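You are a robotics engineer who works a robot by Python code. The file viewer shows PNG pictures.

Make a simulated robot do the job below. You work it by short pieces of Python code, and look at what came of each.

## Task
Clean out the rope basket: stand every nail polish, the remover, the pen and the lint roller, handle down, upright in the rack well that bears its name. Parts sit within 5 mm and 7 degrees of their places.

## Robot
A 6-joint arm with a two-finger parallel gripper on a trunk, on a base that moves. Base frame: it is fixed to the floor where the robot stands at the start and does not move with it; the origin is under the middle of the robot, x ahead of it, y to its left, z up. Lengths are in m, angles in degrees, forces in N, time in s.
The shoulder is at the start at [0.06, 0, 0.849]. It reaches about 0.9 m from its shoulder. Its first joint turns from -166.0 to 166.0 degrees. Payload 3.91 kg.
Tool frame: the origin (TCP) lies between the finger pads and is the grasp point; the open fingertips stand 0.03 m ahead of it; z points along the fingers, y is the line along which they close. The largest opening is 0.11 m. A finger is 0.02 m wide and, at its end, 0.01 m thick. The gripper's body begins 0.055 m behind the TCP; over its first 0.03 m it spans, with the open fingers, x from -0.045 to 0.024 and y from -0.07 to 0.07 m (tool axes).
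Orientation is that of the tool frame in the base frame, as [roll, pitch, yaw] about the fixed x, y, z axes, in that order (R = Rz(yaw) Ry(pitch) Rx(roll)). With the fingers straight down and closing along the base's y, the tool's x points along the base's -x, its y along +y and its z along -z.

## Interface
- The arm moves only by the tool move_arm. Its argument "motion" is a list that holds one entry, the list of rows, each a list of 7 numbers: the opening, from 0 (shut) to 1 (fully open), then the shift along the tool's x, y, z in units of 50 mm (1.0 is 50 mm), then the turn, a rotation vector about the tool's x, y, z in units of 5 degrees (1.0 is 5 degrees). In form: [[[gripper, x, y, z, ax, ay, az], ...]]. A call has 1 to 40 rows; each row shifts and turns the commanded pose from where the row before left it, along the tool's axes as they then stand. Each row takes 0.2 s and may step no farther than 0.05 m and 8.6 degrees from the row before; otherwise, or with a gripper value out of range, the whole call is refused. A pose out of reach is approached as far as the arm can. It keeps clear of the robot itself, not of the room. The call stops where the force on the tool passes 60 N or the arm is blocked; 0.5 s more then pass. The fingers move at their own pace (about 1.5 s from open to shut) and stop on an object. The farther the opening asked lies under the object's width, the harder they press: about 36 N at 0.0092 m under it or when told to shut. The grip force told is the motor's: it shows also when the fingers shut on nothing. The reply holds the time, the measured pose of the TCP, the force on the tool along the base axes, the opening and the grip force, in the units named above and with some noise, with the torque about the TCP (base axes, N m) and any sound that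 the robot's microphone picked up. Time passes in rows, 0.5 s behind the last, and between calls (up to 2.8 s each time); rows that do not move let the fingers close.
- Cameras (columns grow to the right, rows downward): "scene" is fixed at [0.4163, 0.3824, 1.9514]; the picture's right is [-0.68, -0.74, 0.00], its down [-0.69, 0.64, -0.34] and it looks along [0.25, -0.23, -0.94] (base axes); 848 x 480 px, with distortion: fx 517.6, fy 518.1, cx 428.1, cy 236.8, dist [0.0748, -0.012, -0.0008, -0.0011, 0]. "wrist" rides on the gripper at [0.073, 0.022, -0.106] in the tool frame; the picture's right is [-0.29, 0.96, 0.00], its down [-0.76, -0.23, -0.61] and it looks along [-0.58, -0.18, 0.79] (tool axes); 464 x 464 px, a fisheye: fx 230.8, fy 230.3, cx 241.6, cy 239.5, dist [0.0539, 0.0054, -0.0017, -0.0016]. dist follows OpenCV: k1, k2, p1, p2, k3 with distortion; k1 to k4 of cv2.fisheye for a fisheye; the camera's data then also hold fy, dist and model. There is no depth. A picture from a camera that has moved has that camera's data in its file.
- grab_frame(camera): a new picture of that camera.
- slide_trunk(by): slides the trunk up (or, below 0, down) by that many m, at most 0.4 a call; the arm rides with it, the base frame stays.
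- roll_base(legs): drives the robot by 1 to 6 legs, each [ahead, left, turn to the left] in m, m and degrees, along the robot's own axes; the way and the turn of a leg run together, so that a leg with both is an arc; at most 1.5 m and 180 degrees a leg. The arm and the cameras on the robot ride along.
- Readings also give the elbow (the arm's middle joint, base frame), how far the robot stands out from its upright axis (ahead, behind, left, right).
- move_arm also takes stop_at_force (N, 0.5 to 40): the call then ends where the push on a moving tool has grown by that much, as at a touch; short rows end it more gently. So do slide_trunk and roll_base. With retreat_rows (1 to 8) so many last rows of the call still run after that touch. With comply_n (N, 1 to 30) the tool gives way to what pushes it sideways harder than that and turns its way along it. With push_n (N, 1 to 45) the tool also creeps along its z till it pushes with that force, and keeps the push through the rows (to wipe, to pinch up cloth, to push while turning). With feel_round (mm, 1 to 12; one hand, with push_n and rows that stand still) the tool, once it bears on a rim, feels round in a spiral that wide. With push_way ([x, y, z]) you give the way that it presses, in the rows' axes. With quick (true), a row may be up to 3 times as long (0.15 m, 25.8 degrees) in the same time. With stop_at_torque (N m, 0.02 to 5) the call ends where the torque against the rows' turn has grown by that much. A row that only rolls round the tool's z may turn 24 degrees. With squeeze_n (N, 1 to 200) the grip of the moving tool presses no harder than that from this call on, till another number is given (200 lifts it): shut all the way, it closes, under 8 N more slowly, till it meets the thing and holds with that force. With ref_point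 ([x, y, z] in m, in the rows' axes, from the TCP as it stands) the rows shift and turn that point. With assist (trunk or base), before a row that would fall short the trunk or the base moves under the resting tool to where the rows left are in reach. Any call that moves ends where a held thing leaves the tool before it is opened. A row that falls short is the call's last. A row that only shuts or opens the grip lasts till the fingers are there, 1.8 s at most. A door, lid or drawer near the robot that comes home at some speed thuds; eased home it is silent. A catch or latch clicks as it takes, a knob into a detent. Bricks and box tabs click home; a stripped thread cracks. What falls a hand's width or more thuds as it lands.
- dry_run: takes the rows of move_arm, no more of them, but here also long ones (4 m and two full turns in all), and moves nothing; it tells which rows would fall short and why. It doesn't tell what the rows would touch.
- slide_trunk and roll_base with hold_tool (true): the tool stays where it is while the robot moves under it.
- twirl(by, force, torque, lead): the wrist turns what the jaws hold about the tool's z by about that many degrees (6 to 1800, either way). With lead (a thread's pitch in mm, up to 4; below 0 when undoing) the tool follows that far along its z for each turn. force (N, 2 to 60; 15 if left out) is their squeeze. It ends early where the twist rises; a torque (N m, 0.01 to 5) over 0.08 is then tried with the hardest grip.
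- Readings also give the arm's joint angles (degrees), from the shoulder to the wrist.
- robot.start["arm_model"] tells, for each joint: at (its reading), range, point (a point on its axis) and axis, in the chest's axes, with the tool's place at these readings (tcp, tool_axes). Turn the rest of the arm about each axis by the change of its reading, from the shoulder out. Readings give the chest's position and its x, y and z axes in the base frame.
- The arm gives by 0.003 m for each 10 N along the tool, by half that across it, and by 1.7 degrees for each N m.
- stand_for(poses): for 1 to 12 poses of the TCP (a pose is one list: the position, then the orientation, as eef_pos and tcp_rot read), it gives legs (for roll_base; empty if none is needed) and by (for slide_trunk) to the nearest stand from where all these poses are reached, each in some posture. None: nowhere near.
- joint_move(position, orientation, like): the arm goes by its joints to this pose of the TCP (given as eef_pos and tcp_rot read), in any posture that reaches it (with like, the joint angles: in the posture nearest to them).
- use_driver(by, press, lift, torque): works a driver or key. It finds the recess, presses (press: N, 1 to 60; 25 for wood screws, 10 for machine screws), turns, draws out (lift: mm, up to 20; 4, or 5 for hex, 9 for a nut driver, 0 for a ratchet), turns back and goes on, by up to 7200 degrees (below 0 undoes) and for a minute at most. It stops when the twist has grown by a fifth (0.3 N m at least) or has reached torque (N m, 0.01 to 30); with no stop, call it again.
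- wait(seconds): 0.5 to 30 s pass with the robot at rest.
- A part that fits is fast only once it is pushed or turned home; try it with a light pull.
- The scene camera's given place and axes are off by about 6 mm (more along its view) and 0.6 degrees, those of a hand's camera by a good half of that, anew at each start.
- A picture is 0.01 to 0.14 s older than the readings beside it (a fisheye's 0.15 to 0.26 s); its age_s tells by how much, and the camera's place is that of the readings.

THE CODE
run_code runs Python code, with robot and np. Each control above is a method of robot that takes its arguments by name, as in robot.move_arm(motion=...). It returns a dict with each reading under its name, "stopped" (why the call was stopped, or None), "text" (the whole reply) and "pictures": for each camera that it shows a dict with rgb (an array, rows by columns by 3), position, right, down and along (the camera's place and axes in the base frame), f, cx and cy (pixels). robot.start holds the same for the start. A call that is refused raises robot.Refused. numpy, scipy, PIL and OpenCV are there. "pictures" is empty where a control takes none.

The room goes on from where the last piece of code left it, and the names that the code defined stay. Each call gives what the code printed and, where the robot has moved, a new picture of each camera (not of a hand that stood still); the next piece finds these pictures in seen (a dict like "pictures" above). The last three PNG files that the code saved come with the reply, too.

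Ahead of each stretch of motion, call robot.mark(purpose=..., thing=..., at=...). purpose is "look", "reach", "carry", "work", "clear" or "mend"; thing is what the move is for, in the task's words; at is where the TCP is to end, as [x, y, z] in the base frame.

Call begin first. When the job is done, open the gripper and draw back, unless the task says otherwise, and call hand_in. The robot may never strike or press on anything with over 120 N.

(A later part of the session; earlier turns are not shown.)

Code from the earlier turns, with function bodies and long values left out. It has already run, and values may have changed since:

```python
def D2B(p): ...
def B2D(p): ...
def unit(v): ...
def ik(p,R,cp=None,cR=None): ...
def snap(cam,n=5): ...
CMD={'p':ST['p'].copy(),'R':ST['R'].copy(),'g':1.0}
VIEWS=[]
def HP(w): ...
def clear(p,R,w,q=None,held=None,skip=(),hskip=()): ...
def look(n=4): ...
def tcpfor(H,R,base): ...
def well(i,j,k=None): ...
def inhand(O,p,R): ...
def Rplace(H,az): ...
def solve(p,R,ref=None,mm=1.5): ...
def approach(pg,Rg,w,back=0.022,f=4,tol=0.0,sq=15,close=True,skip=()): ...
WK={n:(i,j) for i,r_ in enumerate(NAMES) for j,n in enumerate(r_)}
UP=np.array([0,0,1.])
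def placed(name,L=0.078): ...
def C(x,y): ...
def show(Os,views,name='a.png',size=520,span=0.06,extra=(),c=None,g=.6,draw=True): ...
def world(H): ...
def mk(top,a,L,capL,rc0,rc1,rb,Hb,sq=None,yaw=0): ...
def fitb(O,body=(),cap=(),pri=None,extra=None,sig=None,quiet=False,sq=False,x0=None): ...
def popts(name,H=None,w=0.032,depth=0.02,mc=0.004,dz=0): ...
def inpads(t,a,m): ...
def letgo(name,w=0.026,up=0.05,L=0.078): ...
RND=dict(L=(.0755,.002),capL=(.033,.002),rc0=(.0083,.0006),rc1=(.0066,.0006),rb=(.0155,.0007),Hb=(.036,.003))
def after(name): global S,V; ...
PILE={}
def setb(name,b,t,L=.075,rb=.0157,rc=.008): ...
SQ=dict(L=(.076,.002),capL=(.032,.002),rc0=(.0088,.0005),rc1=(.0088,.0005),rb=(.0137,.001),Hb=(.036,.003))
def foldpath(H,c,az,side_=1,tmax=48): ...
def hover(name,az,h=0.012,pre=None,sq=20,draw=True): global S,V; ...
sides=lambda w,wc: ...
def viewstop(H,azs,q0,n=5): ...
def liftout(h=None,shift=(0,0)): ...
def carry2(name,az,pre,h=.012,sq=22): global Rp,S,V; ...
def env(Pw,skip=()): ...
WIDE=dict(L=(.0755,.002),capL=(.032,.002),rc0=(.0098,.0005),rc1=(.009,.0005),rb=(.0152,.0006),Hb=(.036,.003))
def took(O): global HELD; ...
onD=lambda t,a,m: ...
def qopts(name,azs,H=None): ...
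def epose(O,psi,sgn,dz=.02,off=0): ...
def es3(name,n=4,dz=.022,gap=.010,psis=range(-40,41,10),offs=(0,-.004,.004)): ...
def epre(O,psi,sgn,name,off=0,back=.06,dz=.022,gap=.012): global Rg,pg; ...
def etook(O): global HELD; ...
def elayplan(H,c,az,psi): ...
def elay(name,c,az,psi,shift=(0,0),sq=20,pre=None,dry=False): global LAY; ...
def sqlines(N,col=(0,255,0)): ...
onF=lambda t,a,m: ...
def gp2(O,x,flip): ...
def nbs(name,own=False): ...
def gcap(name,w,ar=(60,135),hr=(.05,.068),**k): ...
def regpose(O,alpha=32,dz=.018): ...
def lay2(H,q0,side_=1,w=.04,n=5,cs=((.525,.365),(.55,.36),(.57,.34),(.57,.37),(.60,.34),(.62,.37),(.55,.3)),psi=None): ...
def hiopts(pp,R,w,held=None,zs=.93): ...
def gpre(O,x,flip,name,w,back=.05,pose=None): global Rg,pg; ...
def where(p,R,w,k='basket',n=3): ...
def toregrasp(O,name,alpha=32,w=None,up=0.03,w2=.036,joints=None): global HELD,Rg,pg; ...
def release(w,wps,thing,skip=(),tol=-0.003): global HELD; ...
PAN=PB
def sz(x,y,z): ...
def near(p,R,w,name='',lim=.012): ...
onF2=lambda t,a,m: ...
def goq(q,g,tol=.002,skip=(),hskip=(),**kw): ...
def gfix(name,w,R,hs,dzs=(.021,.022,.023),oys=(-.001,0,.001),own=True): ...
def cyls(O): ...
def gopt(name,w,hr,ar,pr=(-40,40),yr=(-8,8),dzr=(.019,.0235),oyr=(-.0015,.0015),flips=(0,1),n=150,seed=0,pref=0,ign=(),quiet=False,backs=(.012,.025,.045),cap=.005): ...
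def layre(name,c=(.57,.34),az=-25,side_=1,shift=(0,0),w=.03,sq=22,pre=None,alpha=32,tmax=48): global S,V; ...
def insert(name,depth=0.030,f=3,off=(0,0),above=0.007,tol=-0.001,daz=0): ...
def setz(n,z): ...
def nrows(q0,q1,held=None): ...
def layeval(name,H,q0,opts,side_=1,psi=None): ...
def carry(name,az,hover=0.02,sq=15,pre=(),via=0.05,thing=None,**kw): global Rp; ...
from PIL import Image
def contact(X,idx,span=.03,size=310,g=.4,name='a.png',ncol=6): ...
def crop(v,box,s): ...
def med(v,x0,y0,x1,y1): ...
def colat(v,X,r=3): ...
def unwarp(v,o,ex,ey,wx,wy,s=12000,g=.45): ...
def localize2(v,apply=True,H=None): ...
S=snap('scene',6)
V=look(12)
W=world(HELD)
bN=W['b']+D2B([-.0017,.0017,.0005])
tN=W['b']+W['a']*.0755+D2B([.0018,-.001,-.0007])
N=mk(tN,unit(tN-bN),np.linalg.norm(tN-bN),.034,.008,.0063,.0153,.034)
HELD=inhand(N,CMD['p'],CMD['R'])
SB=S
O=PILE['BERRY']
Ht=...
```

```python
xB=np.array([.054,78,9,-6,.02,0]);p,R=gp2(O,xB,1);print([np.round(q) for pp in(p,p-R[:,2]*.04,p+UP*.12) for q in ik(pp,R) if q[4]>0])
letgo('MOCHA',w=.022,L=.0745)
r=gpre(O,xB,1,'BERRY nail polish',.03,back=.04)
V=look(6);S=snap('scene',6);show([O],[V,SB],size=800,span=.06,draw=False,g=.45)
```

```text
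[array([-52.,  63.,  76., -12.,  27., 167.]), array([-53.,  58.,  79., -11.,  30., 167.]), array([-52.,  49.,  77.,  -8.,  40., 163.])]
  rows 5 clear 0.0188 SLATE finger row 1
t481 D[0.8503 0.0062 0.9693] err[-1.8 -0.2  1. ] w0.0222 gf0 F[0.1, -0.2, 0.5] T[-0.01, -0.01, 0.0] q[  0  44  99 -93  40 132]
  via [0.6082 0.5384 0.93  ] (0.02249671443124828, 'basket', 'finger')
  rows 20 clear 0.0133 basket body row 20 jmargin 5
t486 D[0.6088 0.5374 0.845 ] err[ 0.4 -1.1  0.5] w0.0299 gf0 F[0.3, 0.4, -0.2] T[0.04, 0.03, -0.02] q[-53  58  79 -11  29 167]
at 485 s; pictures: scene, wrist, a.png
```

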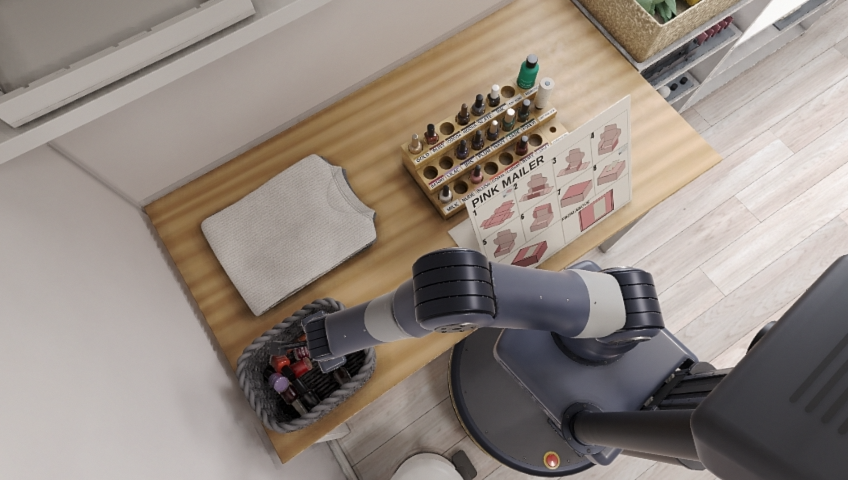

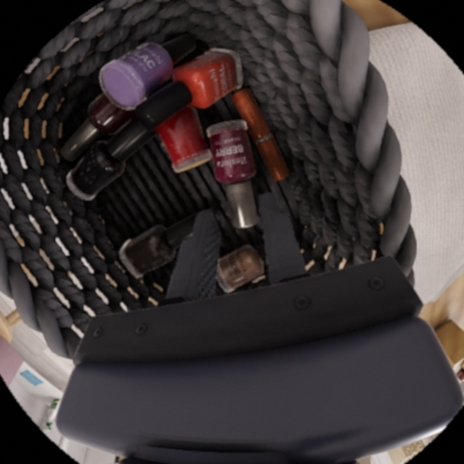

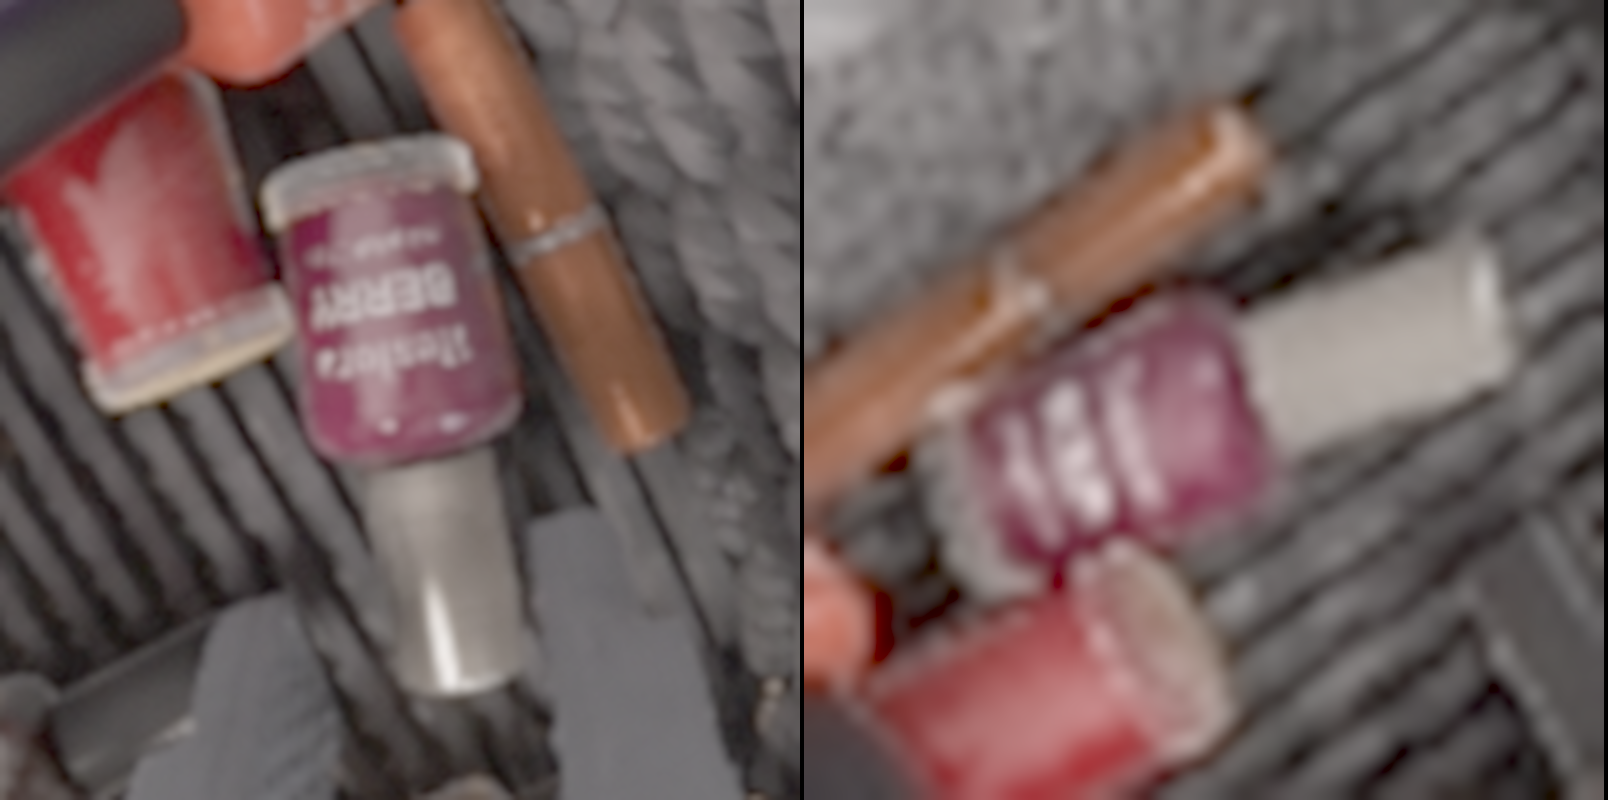

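```python
O=fitb(O,body=[(262,195),(330,152),(420,134),(472,155),(305,410),(520,385),(928,410),(935,510),(1000,592),(1180,290),(1230,530)],cap=[(368,500),(400,675),(460,699),(522,665),(500,480),(1260,312),(1460,238),(1510,290),(1505,380),(1300,455)],pri=dict(WIDE,L=(.075,.0007),rc0=(.0102,.0004),rc1=(.0097,.0004)),extra=lambda t,a,m:np.array([(t[2]-a[2]*(m['L']-.018)-.771-m['rb'])/.002,a[2]/.02]));PILE['BERRY']=O
show([O],[V,SB],size=600,span=.06,g=.45)
gB=gcap('BERRY',.028,ar=(70,84),hr=(.054,.06),pr=(4,14),yr=(-8,2),dzr=(.018,.022),pref=.0002,flips=(1,),cap=.003)
p,R=gp2(O,*gB[0]);Ht=inhand(O,p,R);Ht['b'][1]=0;Ht['a'][1]=0;Ht['a']=unit(Ht['a']);qopts('BERRY',[-65,-60,-55,-50,-45,-40],Ht)
```

```text
top [0.6144 0.5244 0.7906] base [0.6341 0.5988 0.7888] +- [0.4 0.4 1.8] az/el [-105.    1.] {'L': np.float64(77.0), 'capL': np.float64(32.6), 'rc0': np.float64(10.1), 'rc1': np.float64(9.9), 'rb': np.float64(15.2), 'Hb': np.float64(37.4)} res [-0.4  0.5  1.  -1.6  0.3  0.3 -1.2  0.4 -1.5  1.2  1.9 -1.6  0.   2.4 -0.2  0.4 -0.5  0.1  0.   0.6  0.5]
BERRY f1 h0.058 a80 phi10 yaw-8 dz0.0186 oy-0.0005 -> 3.1 basket body [[-53, 64, 74, -14, 32, 168]] 0.003 basket
-65 [-23.  76.  78. -80.  84. 153.] m19 -0.0058 sweater cam 0.0272 GOLD finger
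-60 [-24.  75.  82. -84.  82. 156.] m16 -0.0024 sweater cam 0.0275 GOLD finger
-55 [-24.  74.  86. -90.  80. 159.] m13 0.0030 rack finger 0.0280 GOLD finger
-50 [-23.  73.  89. -95.  78. 162.] m10 0.0035 rack finger 0.0243 card body
-45 [ -23.   72.   93. -101.   77.  166.] m6 0.0042 rack finger 0.0146 card body
-40 [ -22.   72.   96. -108.   76.  169.] m3 0.0044 card body 0.0099 card body
at 485 s; pictures: a.png
```

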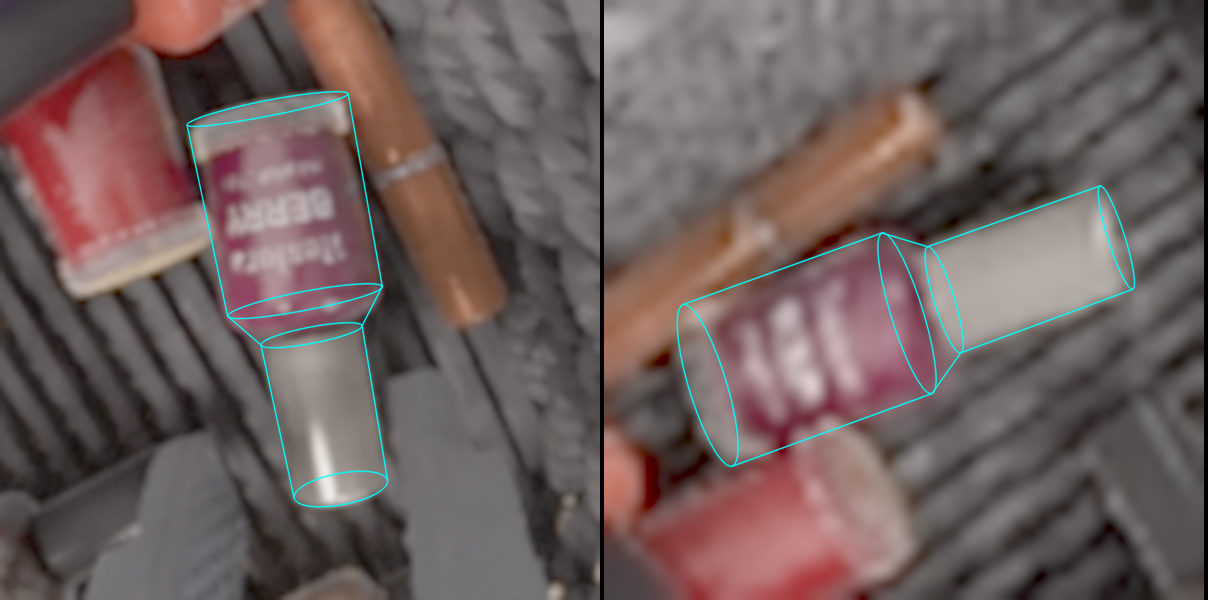

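```python
for az in(-52,-48,-45):
    R=Rplace(Ht,az);p=tcpfor(Ht,R,well(*WK['BERRY'])-UP*.021);q=solve(p,R);print(az);Pn,lab=HP(.026);X=Pn[:,:3]@R.T+p
    for k,dd in env(X,()).items():
        dd=dd-Pn[:,3]
        for l in set(lab):
            if dd[lab==l].min()<.02: print('   ',k,l,'%.4f'%dd[lab==l].min())
    print('   arm',clear(p,R,.026,q,None,('rack','desk','GOLD','MILK','sweater')))
```

```text
-52
    desk cam 0.0172
    rack finger 0.0034
    sweater cam 0.0103
    MILK finger 0.0148
   arm (0.026233176331840788, 'card', 'body')
-48
    desk cam 0.0172
    card body 0.0186
    rack finger 0.0039
    sweater cam 0.0196
    MILK finger 0.0120
   arm (0.0185795452148372, 'card', 'body')
-45
    desk cam 0.0172
    card body 0.0131
    rack finger 0.0043
    MILK body 0.0185
    MILK finger 0.0101
   arm (0.01311186440718393, 'card', 'body')
at 485 s; pictures: none, as the robot has not moved
```

```python
O['b'][2]-=.001;pg,Rg=gp2(O,np.array([.058,80,10,-8,.02,0]),1)
r=approach(pg,Rg,.03,tol=0,sq=22)
print(took(O),HELD['b'],HELD['a'])
V=look(8);S=snap('scene',6);show([world(HELD)],[V,S],size=700,span=.055,g=.45)
```

```text
rows 8 clear 0.0029 basket body row 8 jmargin 4
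t488 D[0.6147 0.5387 0.8069] err[-0.8 -1.9 -1.7] w0.0299 gf0 F[-0.1, -0.2, 0.3] T[0.0, 0.03, 0.0] q[-53  64  75 -14  31 169]
  left to go -0.0005
t488 D[0.6162 0.5391 0.8069] err[ 1.1 -1.1 -1.1] w0.0190 gf19 F[1.0, -1.1, 0.1] T[0.04, -0.06, -0.05] q[-53  64  75 -14  31 169] mean force: [0.66, -0.77, 0.59]
True [0.0577 0.     0.0292] [-0.9845  0.     -0.1753]
at 489 s; pictures: scene, wrist, a.png
```

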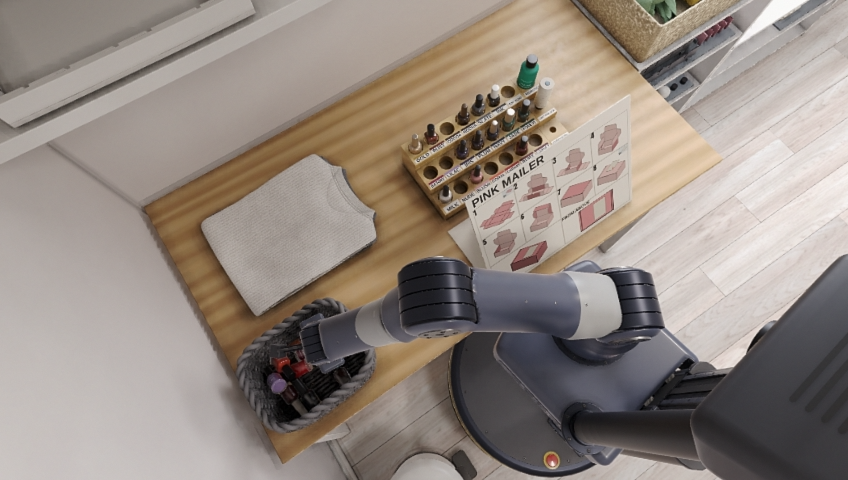

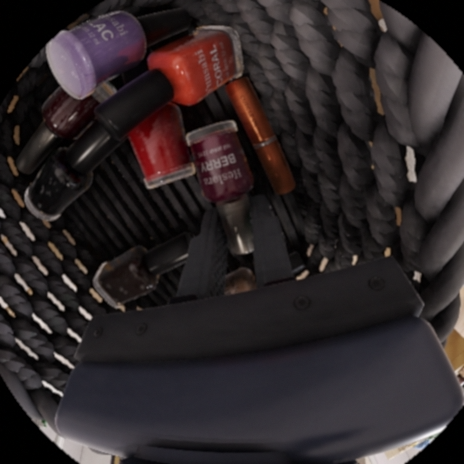

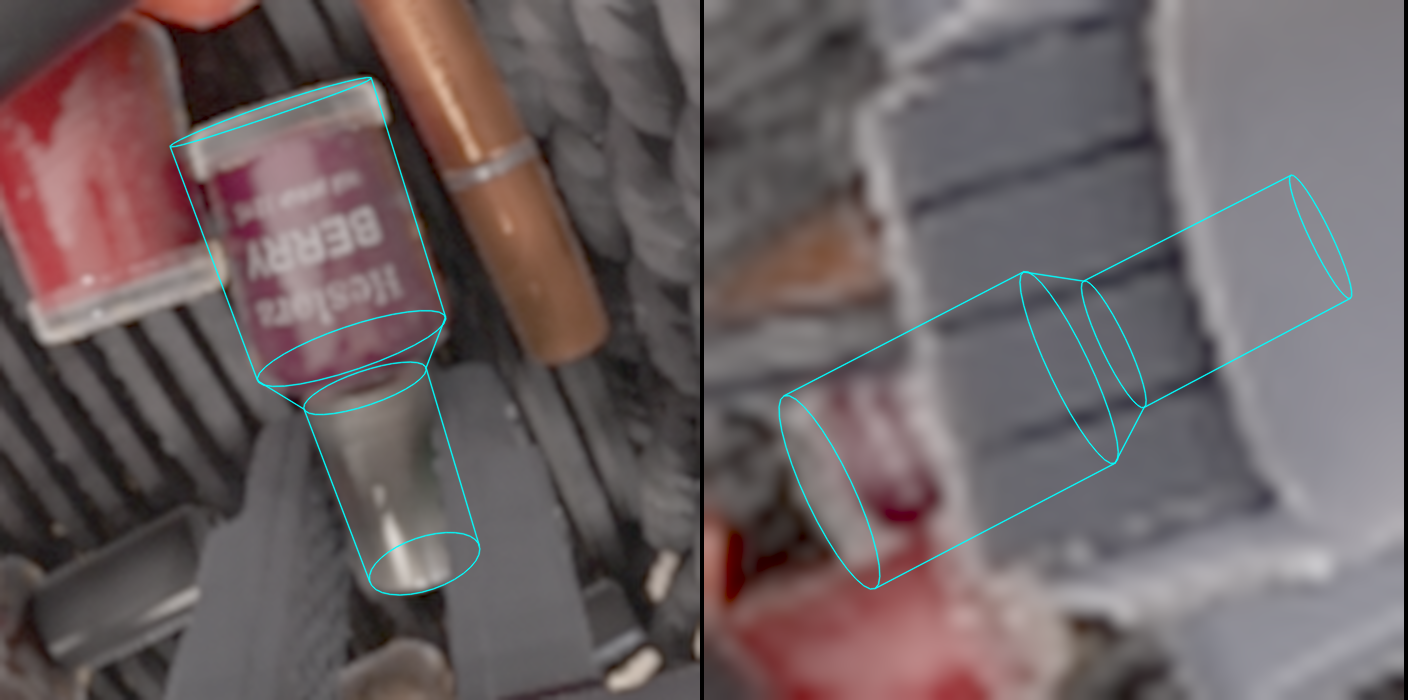

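```python
PILE.pop('BERRY');VK=V
r=hover('BERRY',-48,pre=liftout(None,(-.004,.002)),draw=True,sq=22)
```

```text
rows 22 clear 0.0100 rack held row 21 jmargin 4
t493 D[0.8063 0.1301 0.8935] err[ 1.   1.1 -1. ] w0.0190 gf19 F[1.3, 0.2, -1.2] T[0.0, -0.01, -0.01] q[-23  67  94 -97  77 161]
  localize 2 wells, shift [ 0.4 -0.2  1.4] [-0.06 -0.01  0.04] rms 0.04
at 493 s; pictures: scene, wrist, a.png
```

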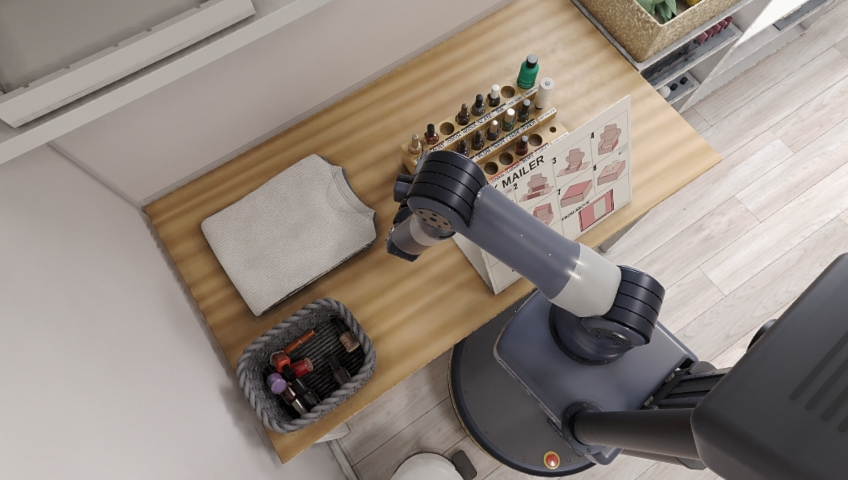

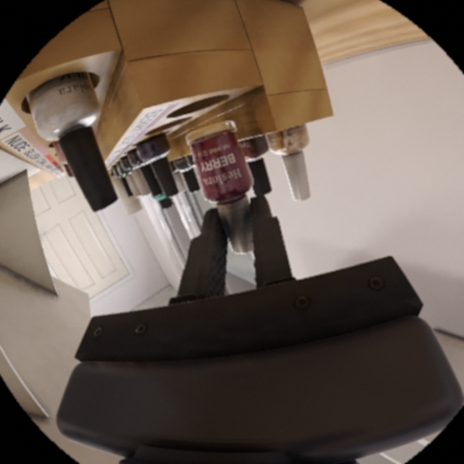

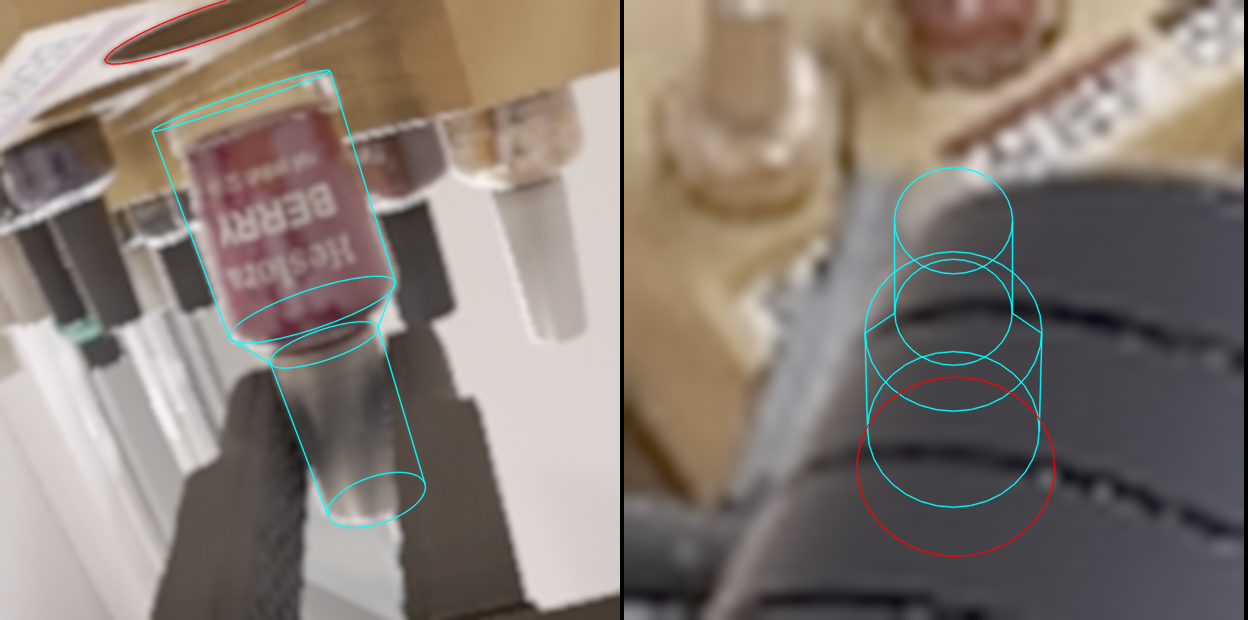

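```python
Wk=dict(HELD,b=VK['tp']+VK['tR']@HELD['b'],a=VK['tR']@HELD['a']);print(B2D(Wk['b']),B2D(Wk['b']+Wk['a']*.077))
show([Wk],[VK],size=1000,span=.045,draw=False,g=.5)
```

```text
[0.6267 0.5994 0.7861] [0.617  0.5231 0.7899]
at 493 s; pictures: a.png
```

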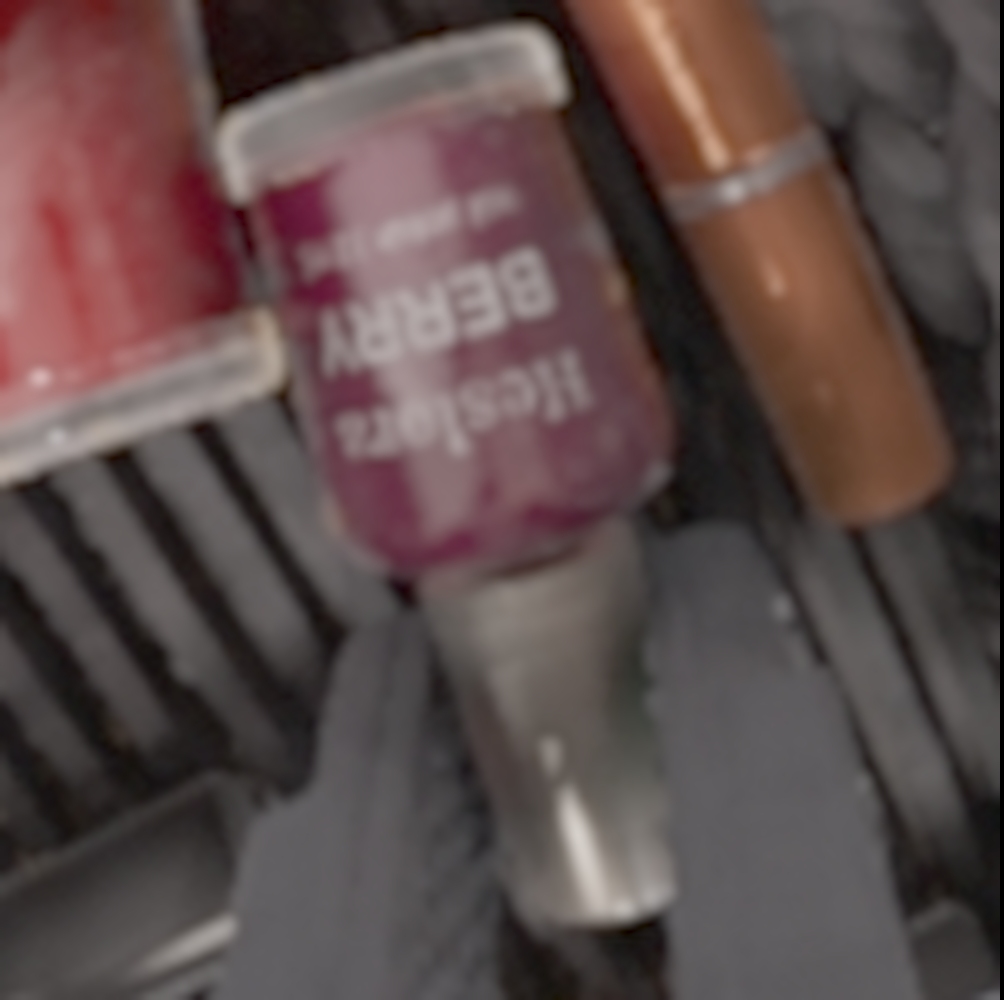

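```python
t=HELD['b']+HELD['a']*.076;HELD['b']=HELD['b']+np.array([-.0005,.0013,0]);HELD['a']=unit(t-HELD['b'])
d=insert('BERRY',tol=-.004,depth=.026);after('BERRY');SB=S;PB=[PAN[0]]
```

```text
rows 10 clear 0.0056 rack finger row 10 jmargin 9
t496 D[0.8048 0.1303 0.863 ] err[ -1.2   1.5 -32.7] w0.0189 gf21 F[-0.2, -0.9, -0.9] T[0.04, 0.03, 0.01] q[-23  72  91 -97  77 162] STOP: stopped in row 9: the force on the tool changed by as much as was asked; the commanded pose now lies on the row's line, as far along as the tool got
  base rel. well [-0.0004  0.0018 -0.019 ]
at 496 s; pictures: scene, wrist, a.png
```

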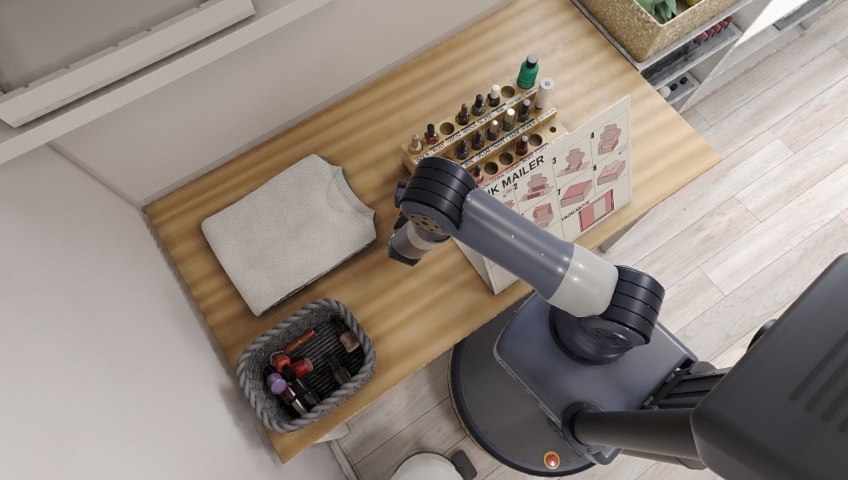

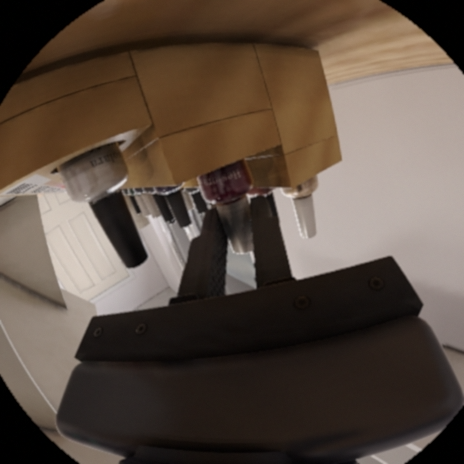

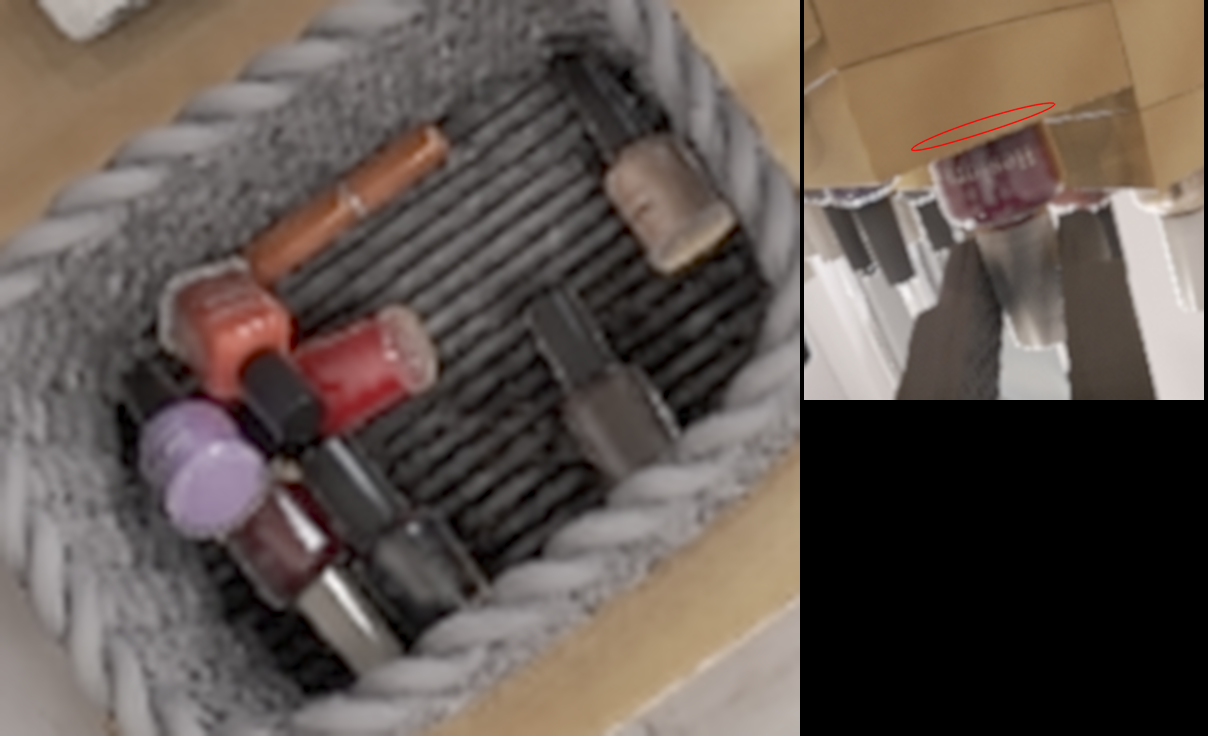

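```python
placed('BERRY',.0755)
c=D2B([.61,.632,.805]);vs=[VK,SB];show([PILE['CORAL']],vs,size=900,span=.065,c=c,draw=False,g=.5)
```

```text
at 496 s; pictures: a.png
```

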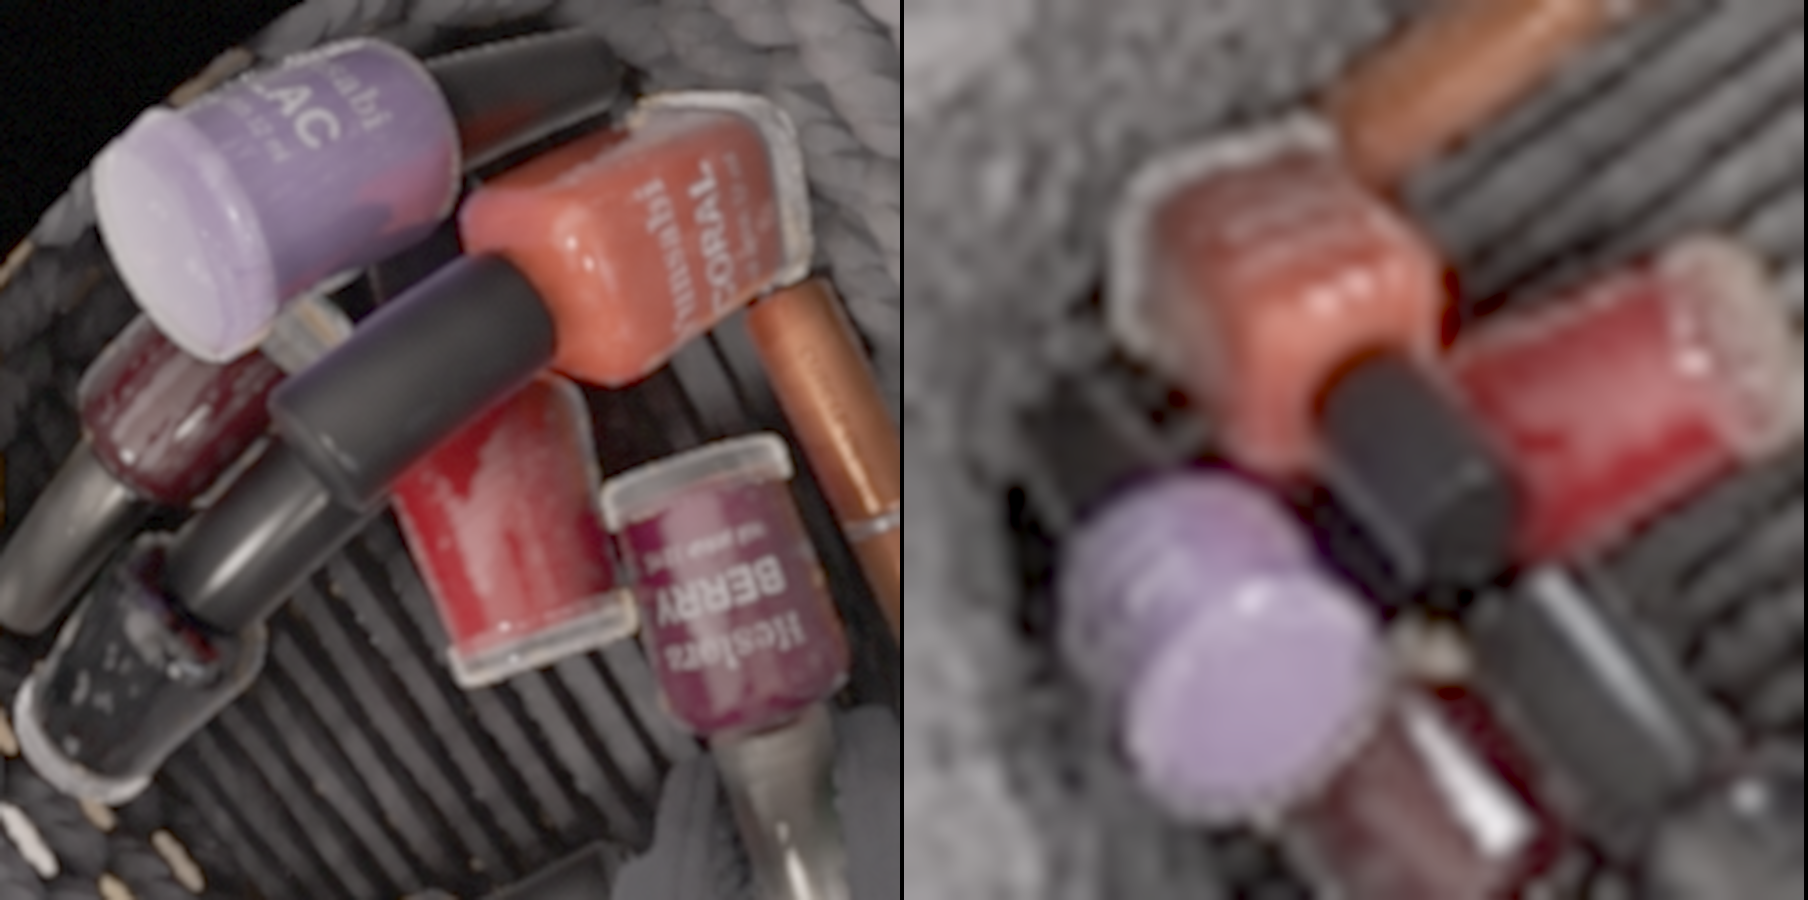

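```python
PILE['CORAL']=fitb(PILE['CORAL'],body=[(660,92),(770,97),(808,200),(808,270),(700,335),(530,165),(1112,230),(1125,330),(1200,150),(1300,115),(1420,240),(1220,440)],cap=[(275,400),(330,352),(440,275),(310,475),(355,505),(480,415),(1325,490),(1420,590),(1480,595),(1515,510),(1470,420)],pri=dict(SQ,L=(.074,.0007),rb=(.0135,.0004)),sq=True,x0=PILE['CORAL']['sq'],sig=(.01,.4))
PILE['LILAC']=fitb(PILE['LILAC'],body=[(95,185),(120,285),(215,358),(150,108),(300,52),(380,255),(1125,720),(1180,800),(1300,790),(1385,660),(1060,590),(1080,650),(1180,472)],cap=[(450,55),(590,30),(625,75),(480,160),(1020,440),(1060,380),(1050,520)],pri=dict(RND,L=(.0745,.0005),rb=(.0153,.0003)))
PILE['CHERRY']=fitb(PILE['CHERRY'],body=[(455,670),(400,510),(470,687),(560,660),(637,620),(590,440),(1690,237),(1760,270),(1795,370),(1750,455),(1560,305),(1600,530)],pri=dict(SQ,L=(.074,.0005)),sq=True,x0=UP,extra=lambda t,a,m:np.array([(t[2]-.781)/.003]))
show([PILE[k] for k in('CORAL','LILAC','CHERRY','GARNET','TOP COAT')],vs,size=700,span=.065,c=c,g=.5,extra=sqlines(PILE['CORAL'])+sqlines(PILE['CHERRY']))
for ar in((25,40),(40,52)):
    gC=gcap('CORAL',.026,ar=ar,hr=(.054,.064),pr=(-30,30),yr=(-4,4),dzr=(.018,.022),flips=(1,),cap=.004)
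    p,R=gp2(PILE['CORAL'],*gC[0]);o=popts('CORAL',inhand(PILE['CORAL'],p,R),w=.025,mc=.003)
```

```text
top [0.5848 0.6231 0.8116] base [0.6543 0.6354 0.7898] +- [0.6 0.4 1.5] az/el [-170.   17.] {'L': np.float64(73.8), 'capL': np.float64(31.9), 'rc0': np.float64(9.1), 'rc1': np.float64(8.5), 'rb': np.float64(13.7), 'Hb': np.float64(36.0)} res [ 0.8 -0.3 -0.7 -0.2  0.1 -1.7  2.2  0.8  0.4  0.3  1.5 -0.4 -0.1  0.8 -0.4  0.2 -0.3  0.8  1.3 -0.2 -3.9 -2.6  0.2]
  top [0.6425 0.6659 0.7777] base [0.5851 0.6528 0.8238] +- [0.6 0.5 0.9] az/el [ 13. -38.] {'L': np.float64(74.8), 'capL': np.float64(33.0), 'rc0': np.float64(8.3), 'rc1': np.float64(7.0), 'rb': np.float64(15.0), 'Hb': np.float64(36.8)} res [-1.2  2.3  0.8  0.4 -1.1 -2.  -0.   0.4 -0.8  0.2  0.5 -0.2 -0.2 -0.3 -1.   0.4 -0.2  0.8  1.3  1.9]
  top [0.6102 0.6555 0.785 ] base [0.5977 0.5829 0.7916] +- [0.5 0.3 1.6] az/el [80. -5.] {'L': np.float64(74.0), 'capL': np.float64(32.0), 'rc0': np.float64(8.8), 'rc1': np.float64(8.8), 'rb': np.float64(13.4), 'Hb': np.float64(36.0)} res [ 0.2 -0.  -0.1  0.8 -1.2  0.2  0.7  0.3 -0.  -0.5 -0.2 -0.1]
CORAL f1 h0.054 a40 phi-9 yaw-0 dz0.0220 oy-0.0009 -> -9.5 n_CHERRY finger [[-65, 68, 68, -52, 34, -71]] -0.009 n_CHERRY
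CORAL -90:5(rack-finger)/v-4 -80:4(BLUSH-finger)/v-9 80:3(rack-finger)/v59
CORAL f1 h0.061 a52 phi-7 yaw1 dz0.0220 oy0.0015 -> -5.8 n_LILAC finger [[-61, 66, 65, -26, 36, -97]] -0.006 n_LILAC
CORAL none
at 496 s; pictures: a.png
```

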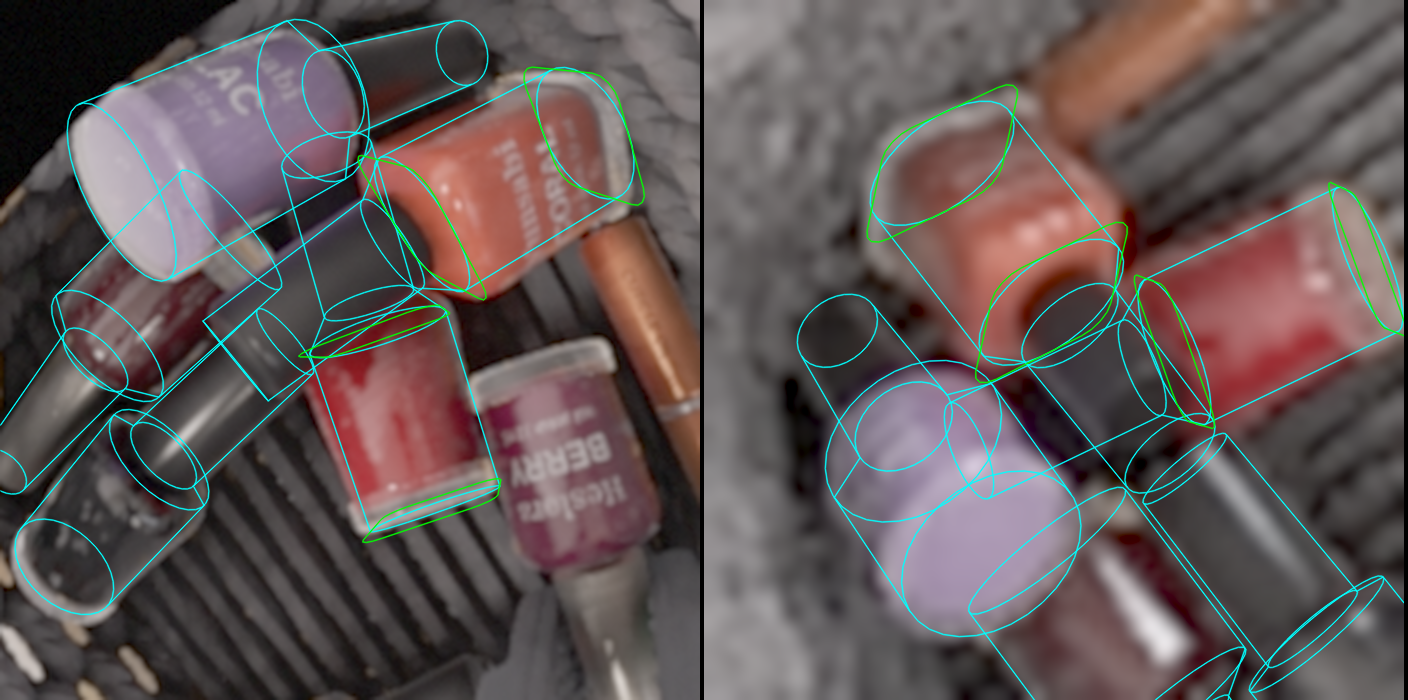

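```python
O=PILE['CHERRY']
gH=gopt('CHERRY',.039,(.011,.02),(85,115),pr=(-15,15),dzr=(.018,.022),yr=(-2,2),oyr=(-.0005,.0005),flips=(1,),cap=.005)
xH=gH[0][0]
z=CMD['R'][:,2];p0=CMD['p'].copy()
release(.027,[dict(p=p0-z*.02+UP*.006,v=.015),dict(p=p0-z*.04+UP*.05,v=.03)],'BERRY nail polish',skip=('BERRY',))
r=gpre(O,xH,1,'CHERRY nail polish',.041,back=.04)
V=look(6);S=snap('scene',6);show([O],[V,SB],size=800,span=.055,draw=False,g=.45)
```

```text
CHERRY f1 h0.011 a102 phi-3 yaw0 dz0.0180 oy-0.0000 -> 7.8 basket body [[-55, 68, 62, -2, 42, -17]] 0.008 basket
  rows 5 clear 0.0066 rack finger row 1
t498 D[0.778  0.1583 0.9198] err[-0.5 -1.2 -0.3] w0.0264 gf0 F[0.2, 0.0, 0.3] T[0.0, -0.01, 0.01] q[-29  63  97 -91  79 158]
  via [0.5952 0.5875 0.93  ] (0.02675090765707842, 'n_CORAL', 'finger')
  rows 25 clear 0.0178 n_CORAL finger row 25 jmargin 16
t504 D[0.5975 0.5882 0.8493] err[2.3 0.4 1.2] w0.0408 gf0 F[0.8, 1.4, 0.9] T[-0.01, 0.0, 0.0] q[-54  63  65  -2  45 -17]
at 504 s; pictures: scene, wrist, a.png
```

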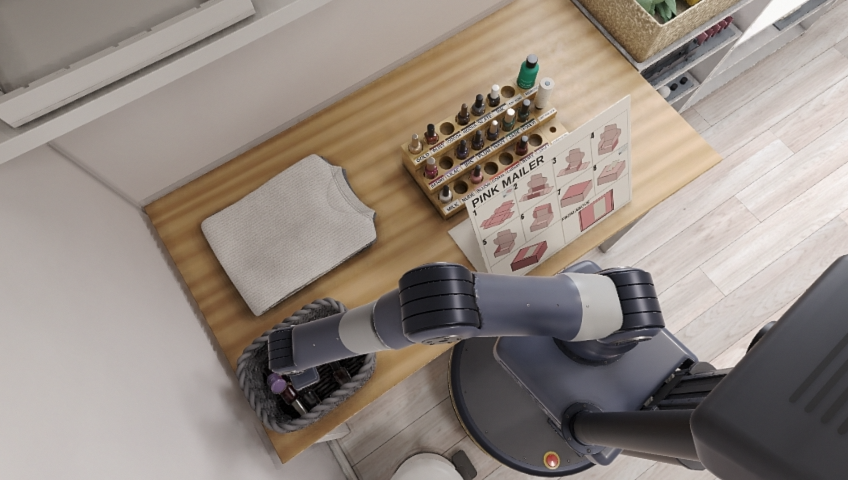

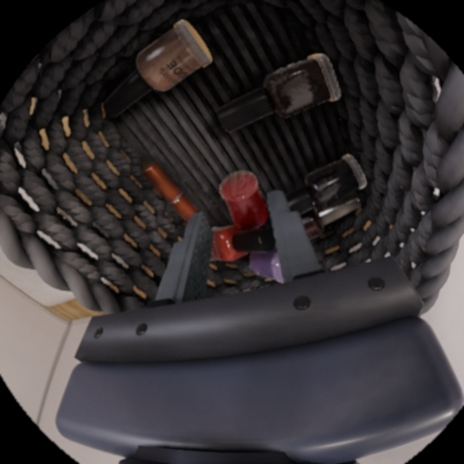

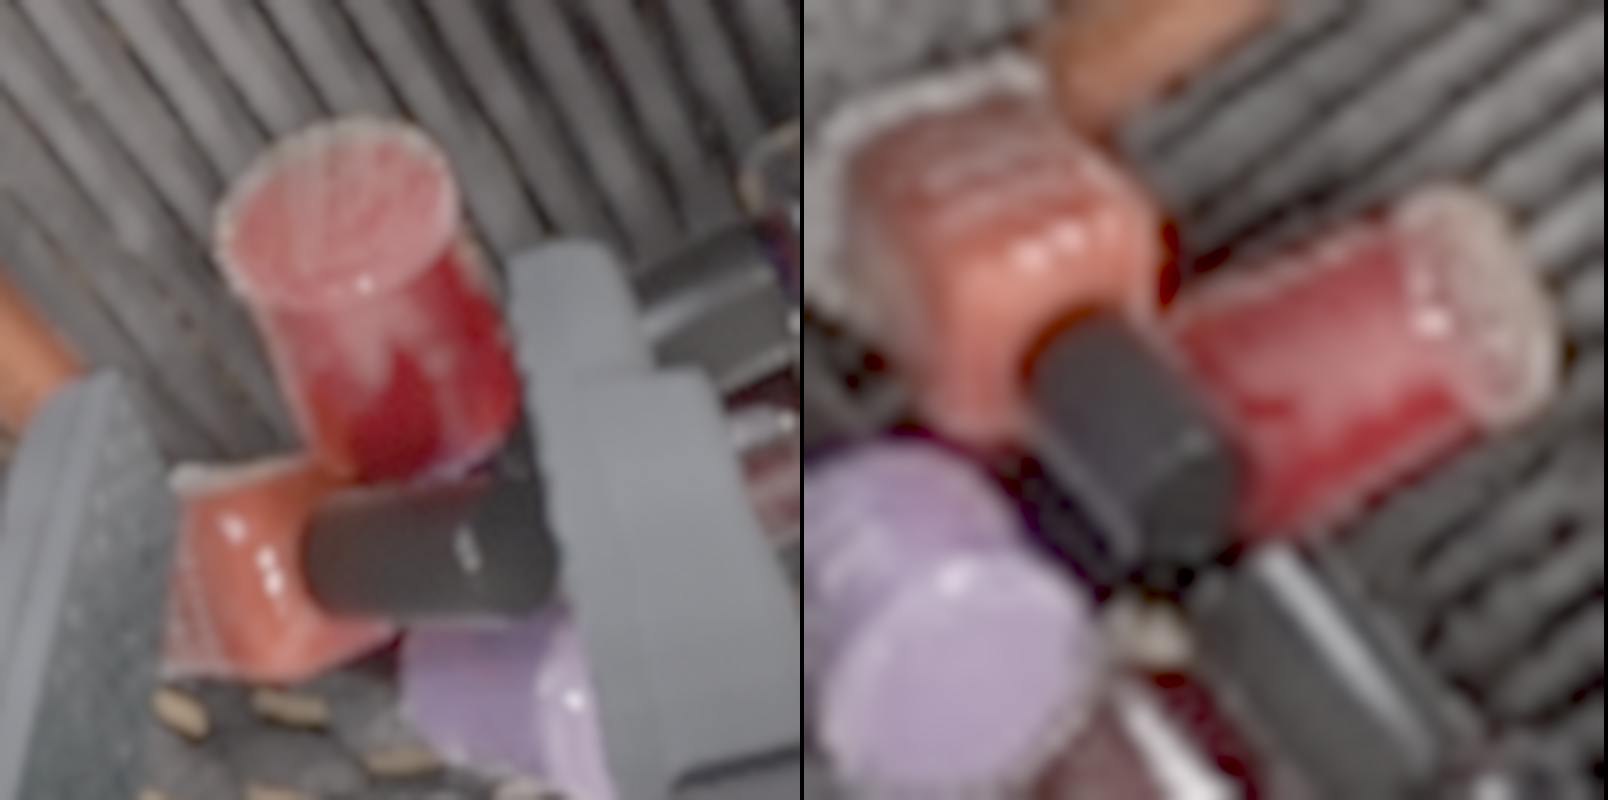

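```python
import inspect
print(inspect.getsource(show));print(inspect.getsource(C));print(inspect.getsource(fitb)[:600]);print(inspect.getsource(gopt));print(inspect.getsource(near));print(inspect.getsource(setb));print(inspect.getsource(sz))
show([O],[V,SB],size=800,draw=False)
```

```text
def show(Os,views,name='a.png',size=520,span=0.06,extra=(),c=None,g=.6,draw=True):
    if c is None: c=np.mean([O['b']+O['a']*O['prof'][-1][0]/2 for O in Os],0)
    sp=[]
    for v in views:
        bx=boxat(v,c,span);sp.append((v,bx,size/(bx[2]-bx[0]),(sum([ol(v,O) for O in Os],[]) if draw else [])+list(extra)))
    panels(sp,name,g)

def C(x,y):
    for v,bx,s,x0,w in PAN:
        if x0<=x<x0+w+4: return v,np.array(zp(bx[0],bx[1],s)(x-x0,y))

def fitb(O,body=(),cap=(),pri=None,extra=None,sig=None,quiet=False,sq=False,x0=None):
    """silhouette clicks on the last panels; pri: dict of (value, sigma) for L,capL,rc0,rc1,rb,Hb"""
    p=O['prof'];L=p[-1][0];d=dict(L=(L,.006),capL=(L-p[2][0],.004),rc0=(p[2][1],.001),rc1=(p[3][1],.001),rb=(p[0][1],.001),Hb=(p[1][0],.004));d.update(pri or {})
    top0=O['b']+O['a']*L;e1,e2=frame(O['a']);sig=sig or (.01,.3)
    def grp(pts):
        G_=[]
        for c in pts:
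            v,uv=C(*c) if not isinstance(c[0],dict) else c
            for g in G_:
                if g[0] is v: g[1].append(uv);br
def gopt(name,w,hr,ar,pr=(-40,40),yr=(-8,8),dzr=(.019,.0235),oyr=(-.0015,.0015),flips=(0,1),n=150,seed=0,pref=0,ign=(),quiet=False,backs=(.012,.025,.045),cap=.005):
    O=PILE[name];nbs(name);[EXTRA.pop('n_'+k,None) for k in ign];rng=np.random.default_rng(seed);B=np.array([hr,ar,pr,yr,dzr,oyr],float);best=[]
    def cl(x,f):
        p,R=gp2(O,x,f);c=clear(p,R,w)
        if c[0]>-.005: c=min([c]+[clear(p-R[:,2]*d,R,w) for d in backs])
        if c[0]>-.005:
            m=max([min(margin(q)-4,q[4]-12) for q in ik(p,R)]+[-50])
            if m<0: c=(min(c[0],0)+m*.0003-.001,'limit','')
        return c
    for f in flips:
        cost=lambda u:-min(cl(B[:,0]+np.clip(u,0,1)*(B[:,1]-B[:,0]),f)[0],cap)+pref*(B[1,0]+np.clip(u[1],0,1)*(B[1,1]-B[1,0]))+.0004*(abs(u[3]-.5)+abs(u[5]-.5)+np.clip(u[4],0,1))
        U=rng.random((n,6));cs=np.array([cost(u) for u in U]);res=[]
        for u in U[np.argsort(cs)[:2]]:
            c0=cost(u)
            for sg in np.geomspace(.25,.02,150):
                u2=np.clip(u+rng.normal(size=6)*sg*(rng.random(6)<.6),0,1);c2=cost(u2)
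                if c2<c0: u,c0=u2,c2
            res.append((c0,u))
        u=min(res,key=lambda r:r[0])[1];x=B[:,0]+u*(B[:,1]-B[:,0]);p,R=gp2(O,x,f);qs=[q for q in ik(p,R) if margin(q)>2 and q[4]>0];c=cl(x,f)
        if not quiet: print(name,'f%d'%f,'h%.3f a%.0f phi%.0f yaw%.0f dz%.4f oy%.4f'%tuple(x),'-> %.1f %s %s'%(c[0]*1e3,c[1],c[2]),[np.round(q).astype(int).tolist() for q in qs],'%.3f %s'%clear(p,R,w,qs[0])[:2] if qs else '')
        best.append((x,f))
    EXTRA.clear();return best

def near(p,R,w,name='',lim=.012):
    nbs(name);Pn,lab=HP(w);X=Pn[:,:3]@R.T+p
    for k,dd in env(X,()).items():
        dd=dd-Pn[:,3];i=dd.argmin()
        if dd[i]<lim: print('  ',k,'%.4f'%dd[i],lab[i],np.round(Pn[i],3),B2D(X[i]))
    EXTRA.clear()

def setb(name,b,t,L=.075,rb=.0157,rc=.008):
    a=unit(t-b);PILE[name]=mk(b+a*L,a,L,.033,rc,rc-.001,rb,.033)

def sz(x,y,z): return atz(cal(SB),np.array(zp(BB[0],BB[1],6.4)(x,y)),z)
at 504 s; pictures: a.png
```

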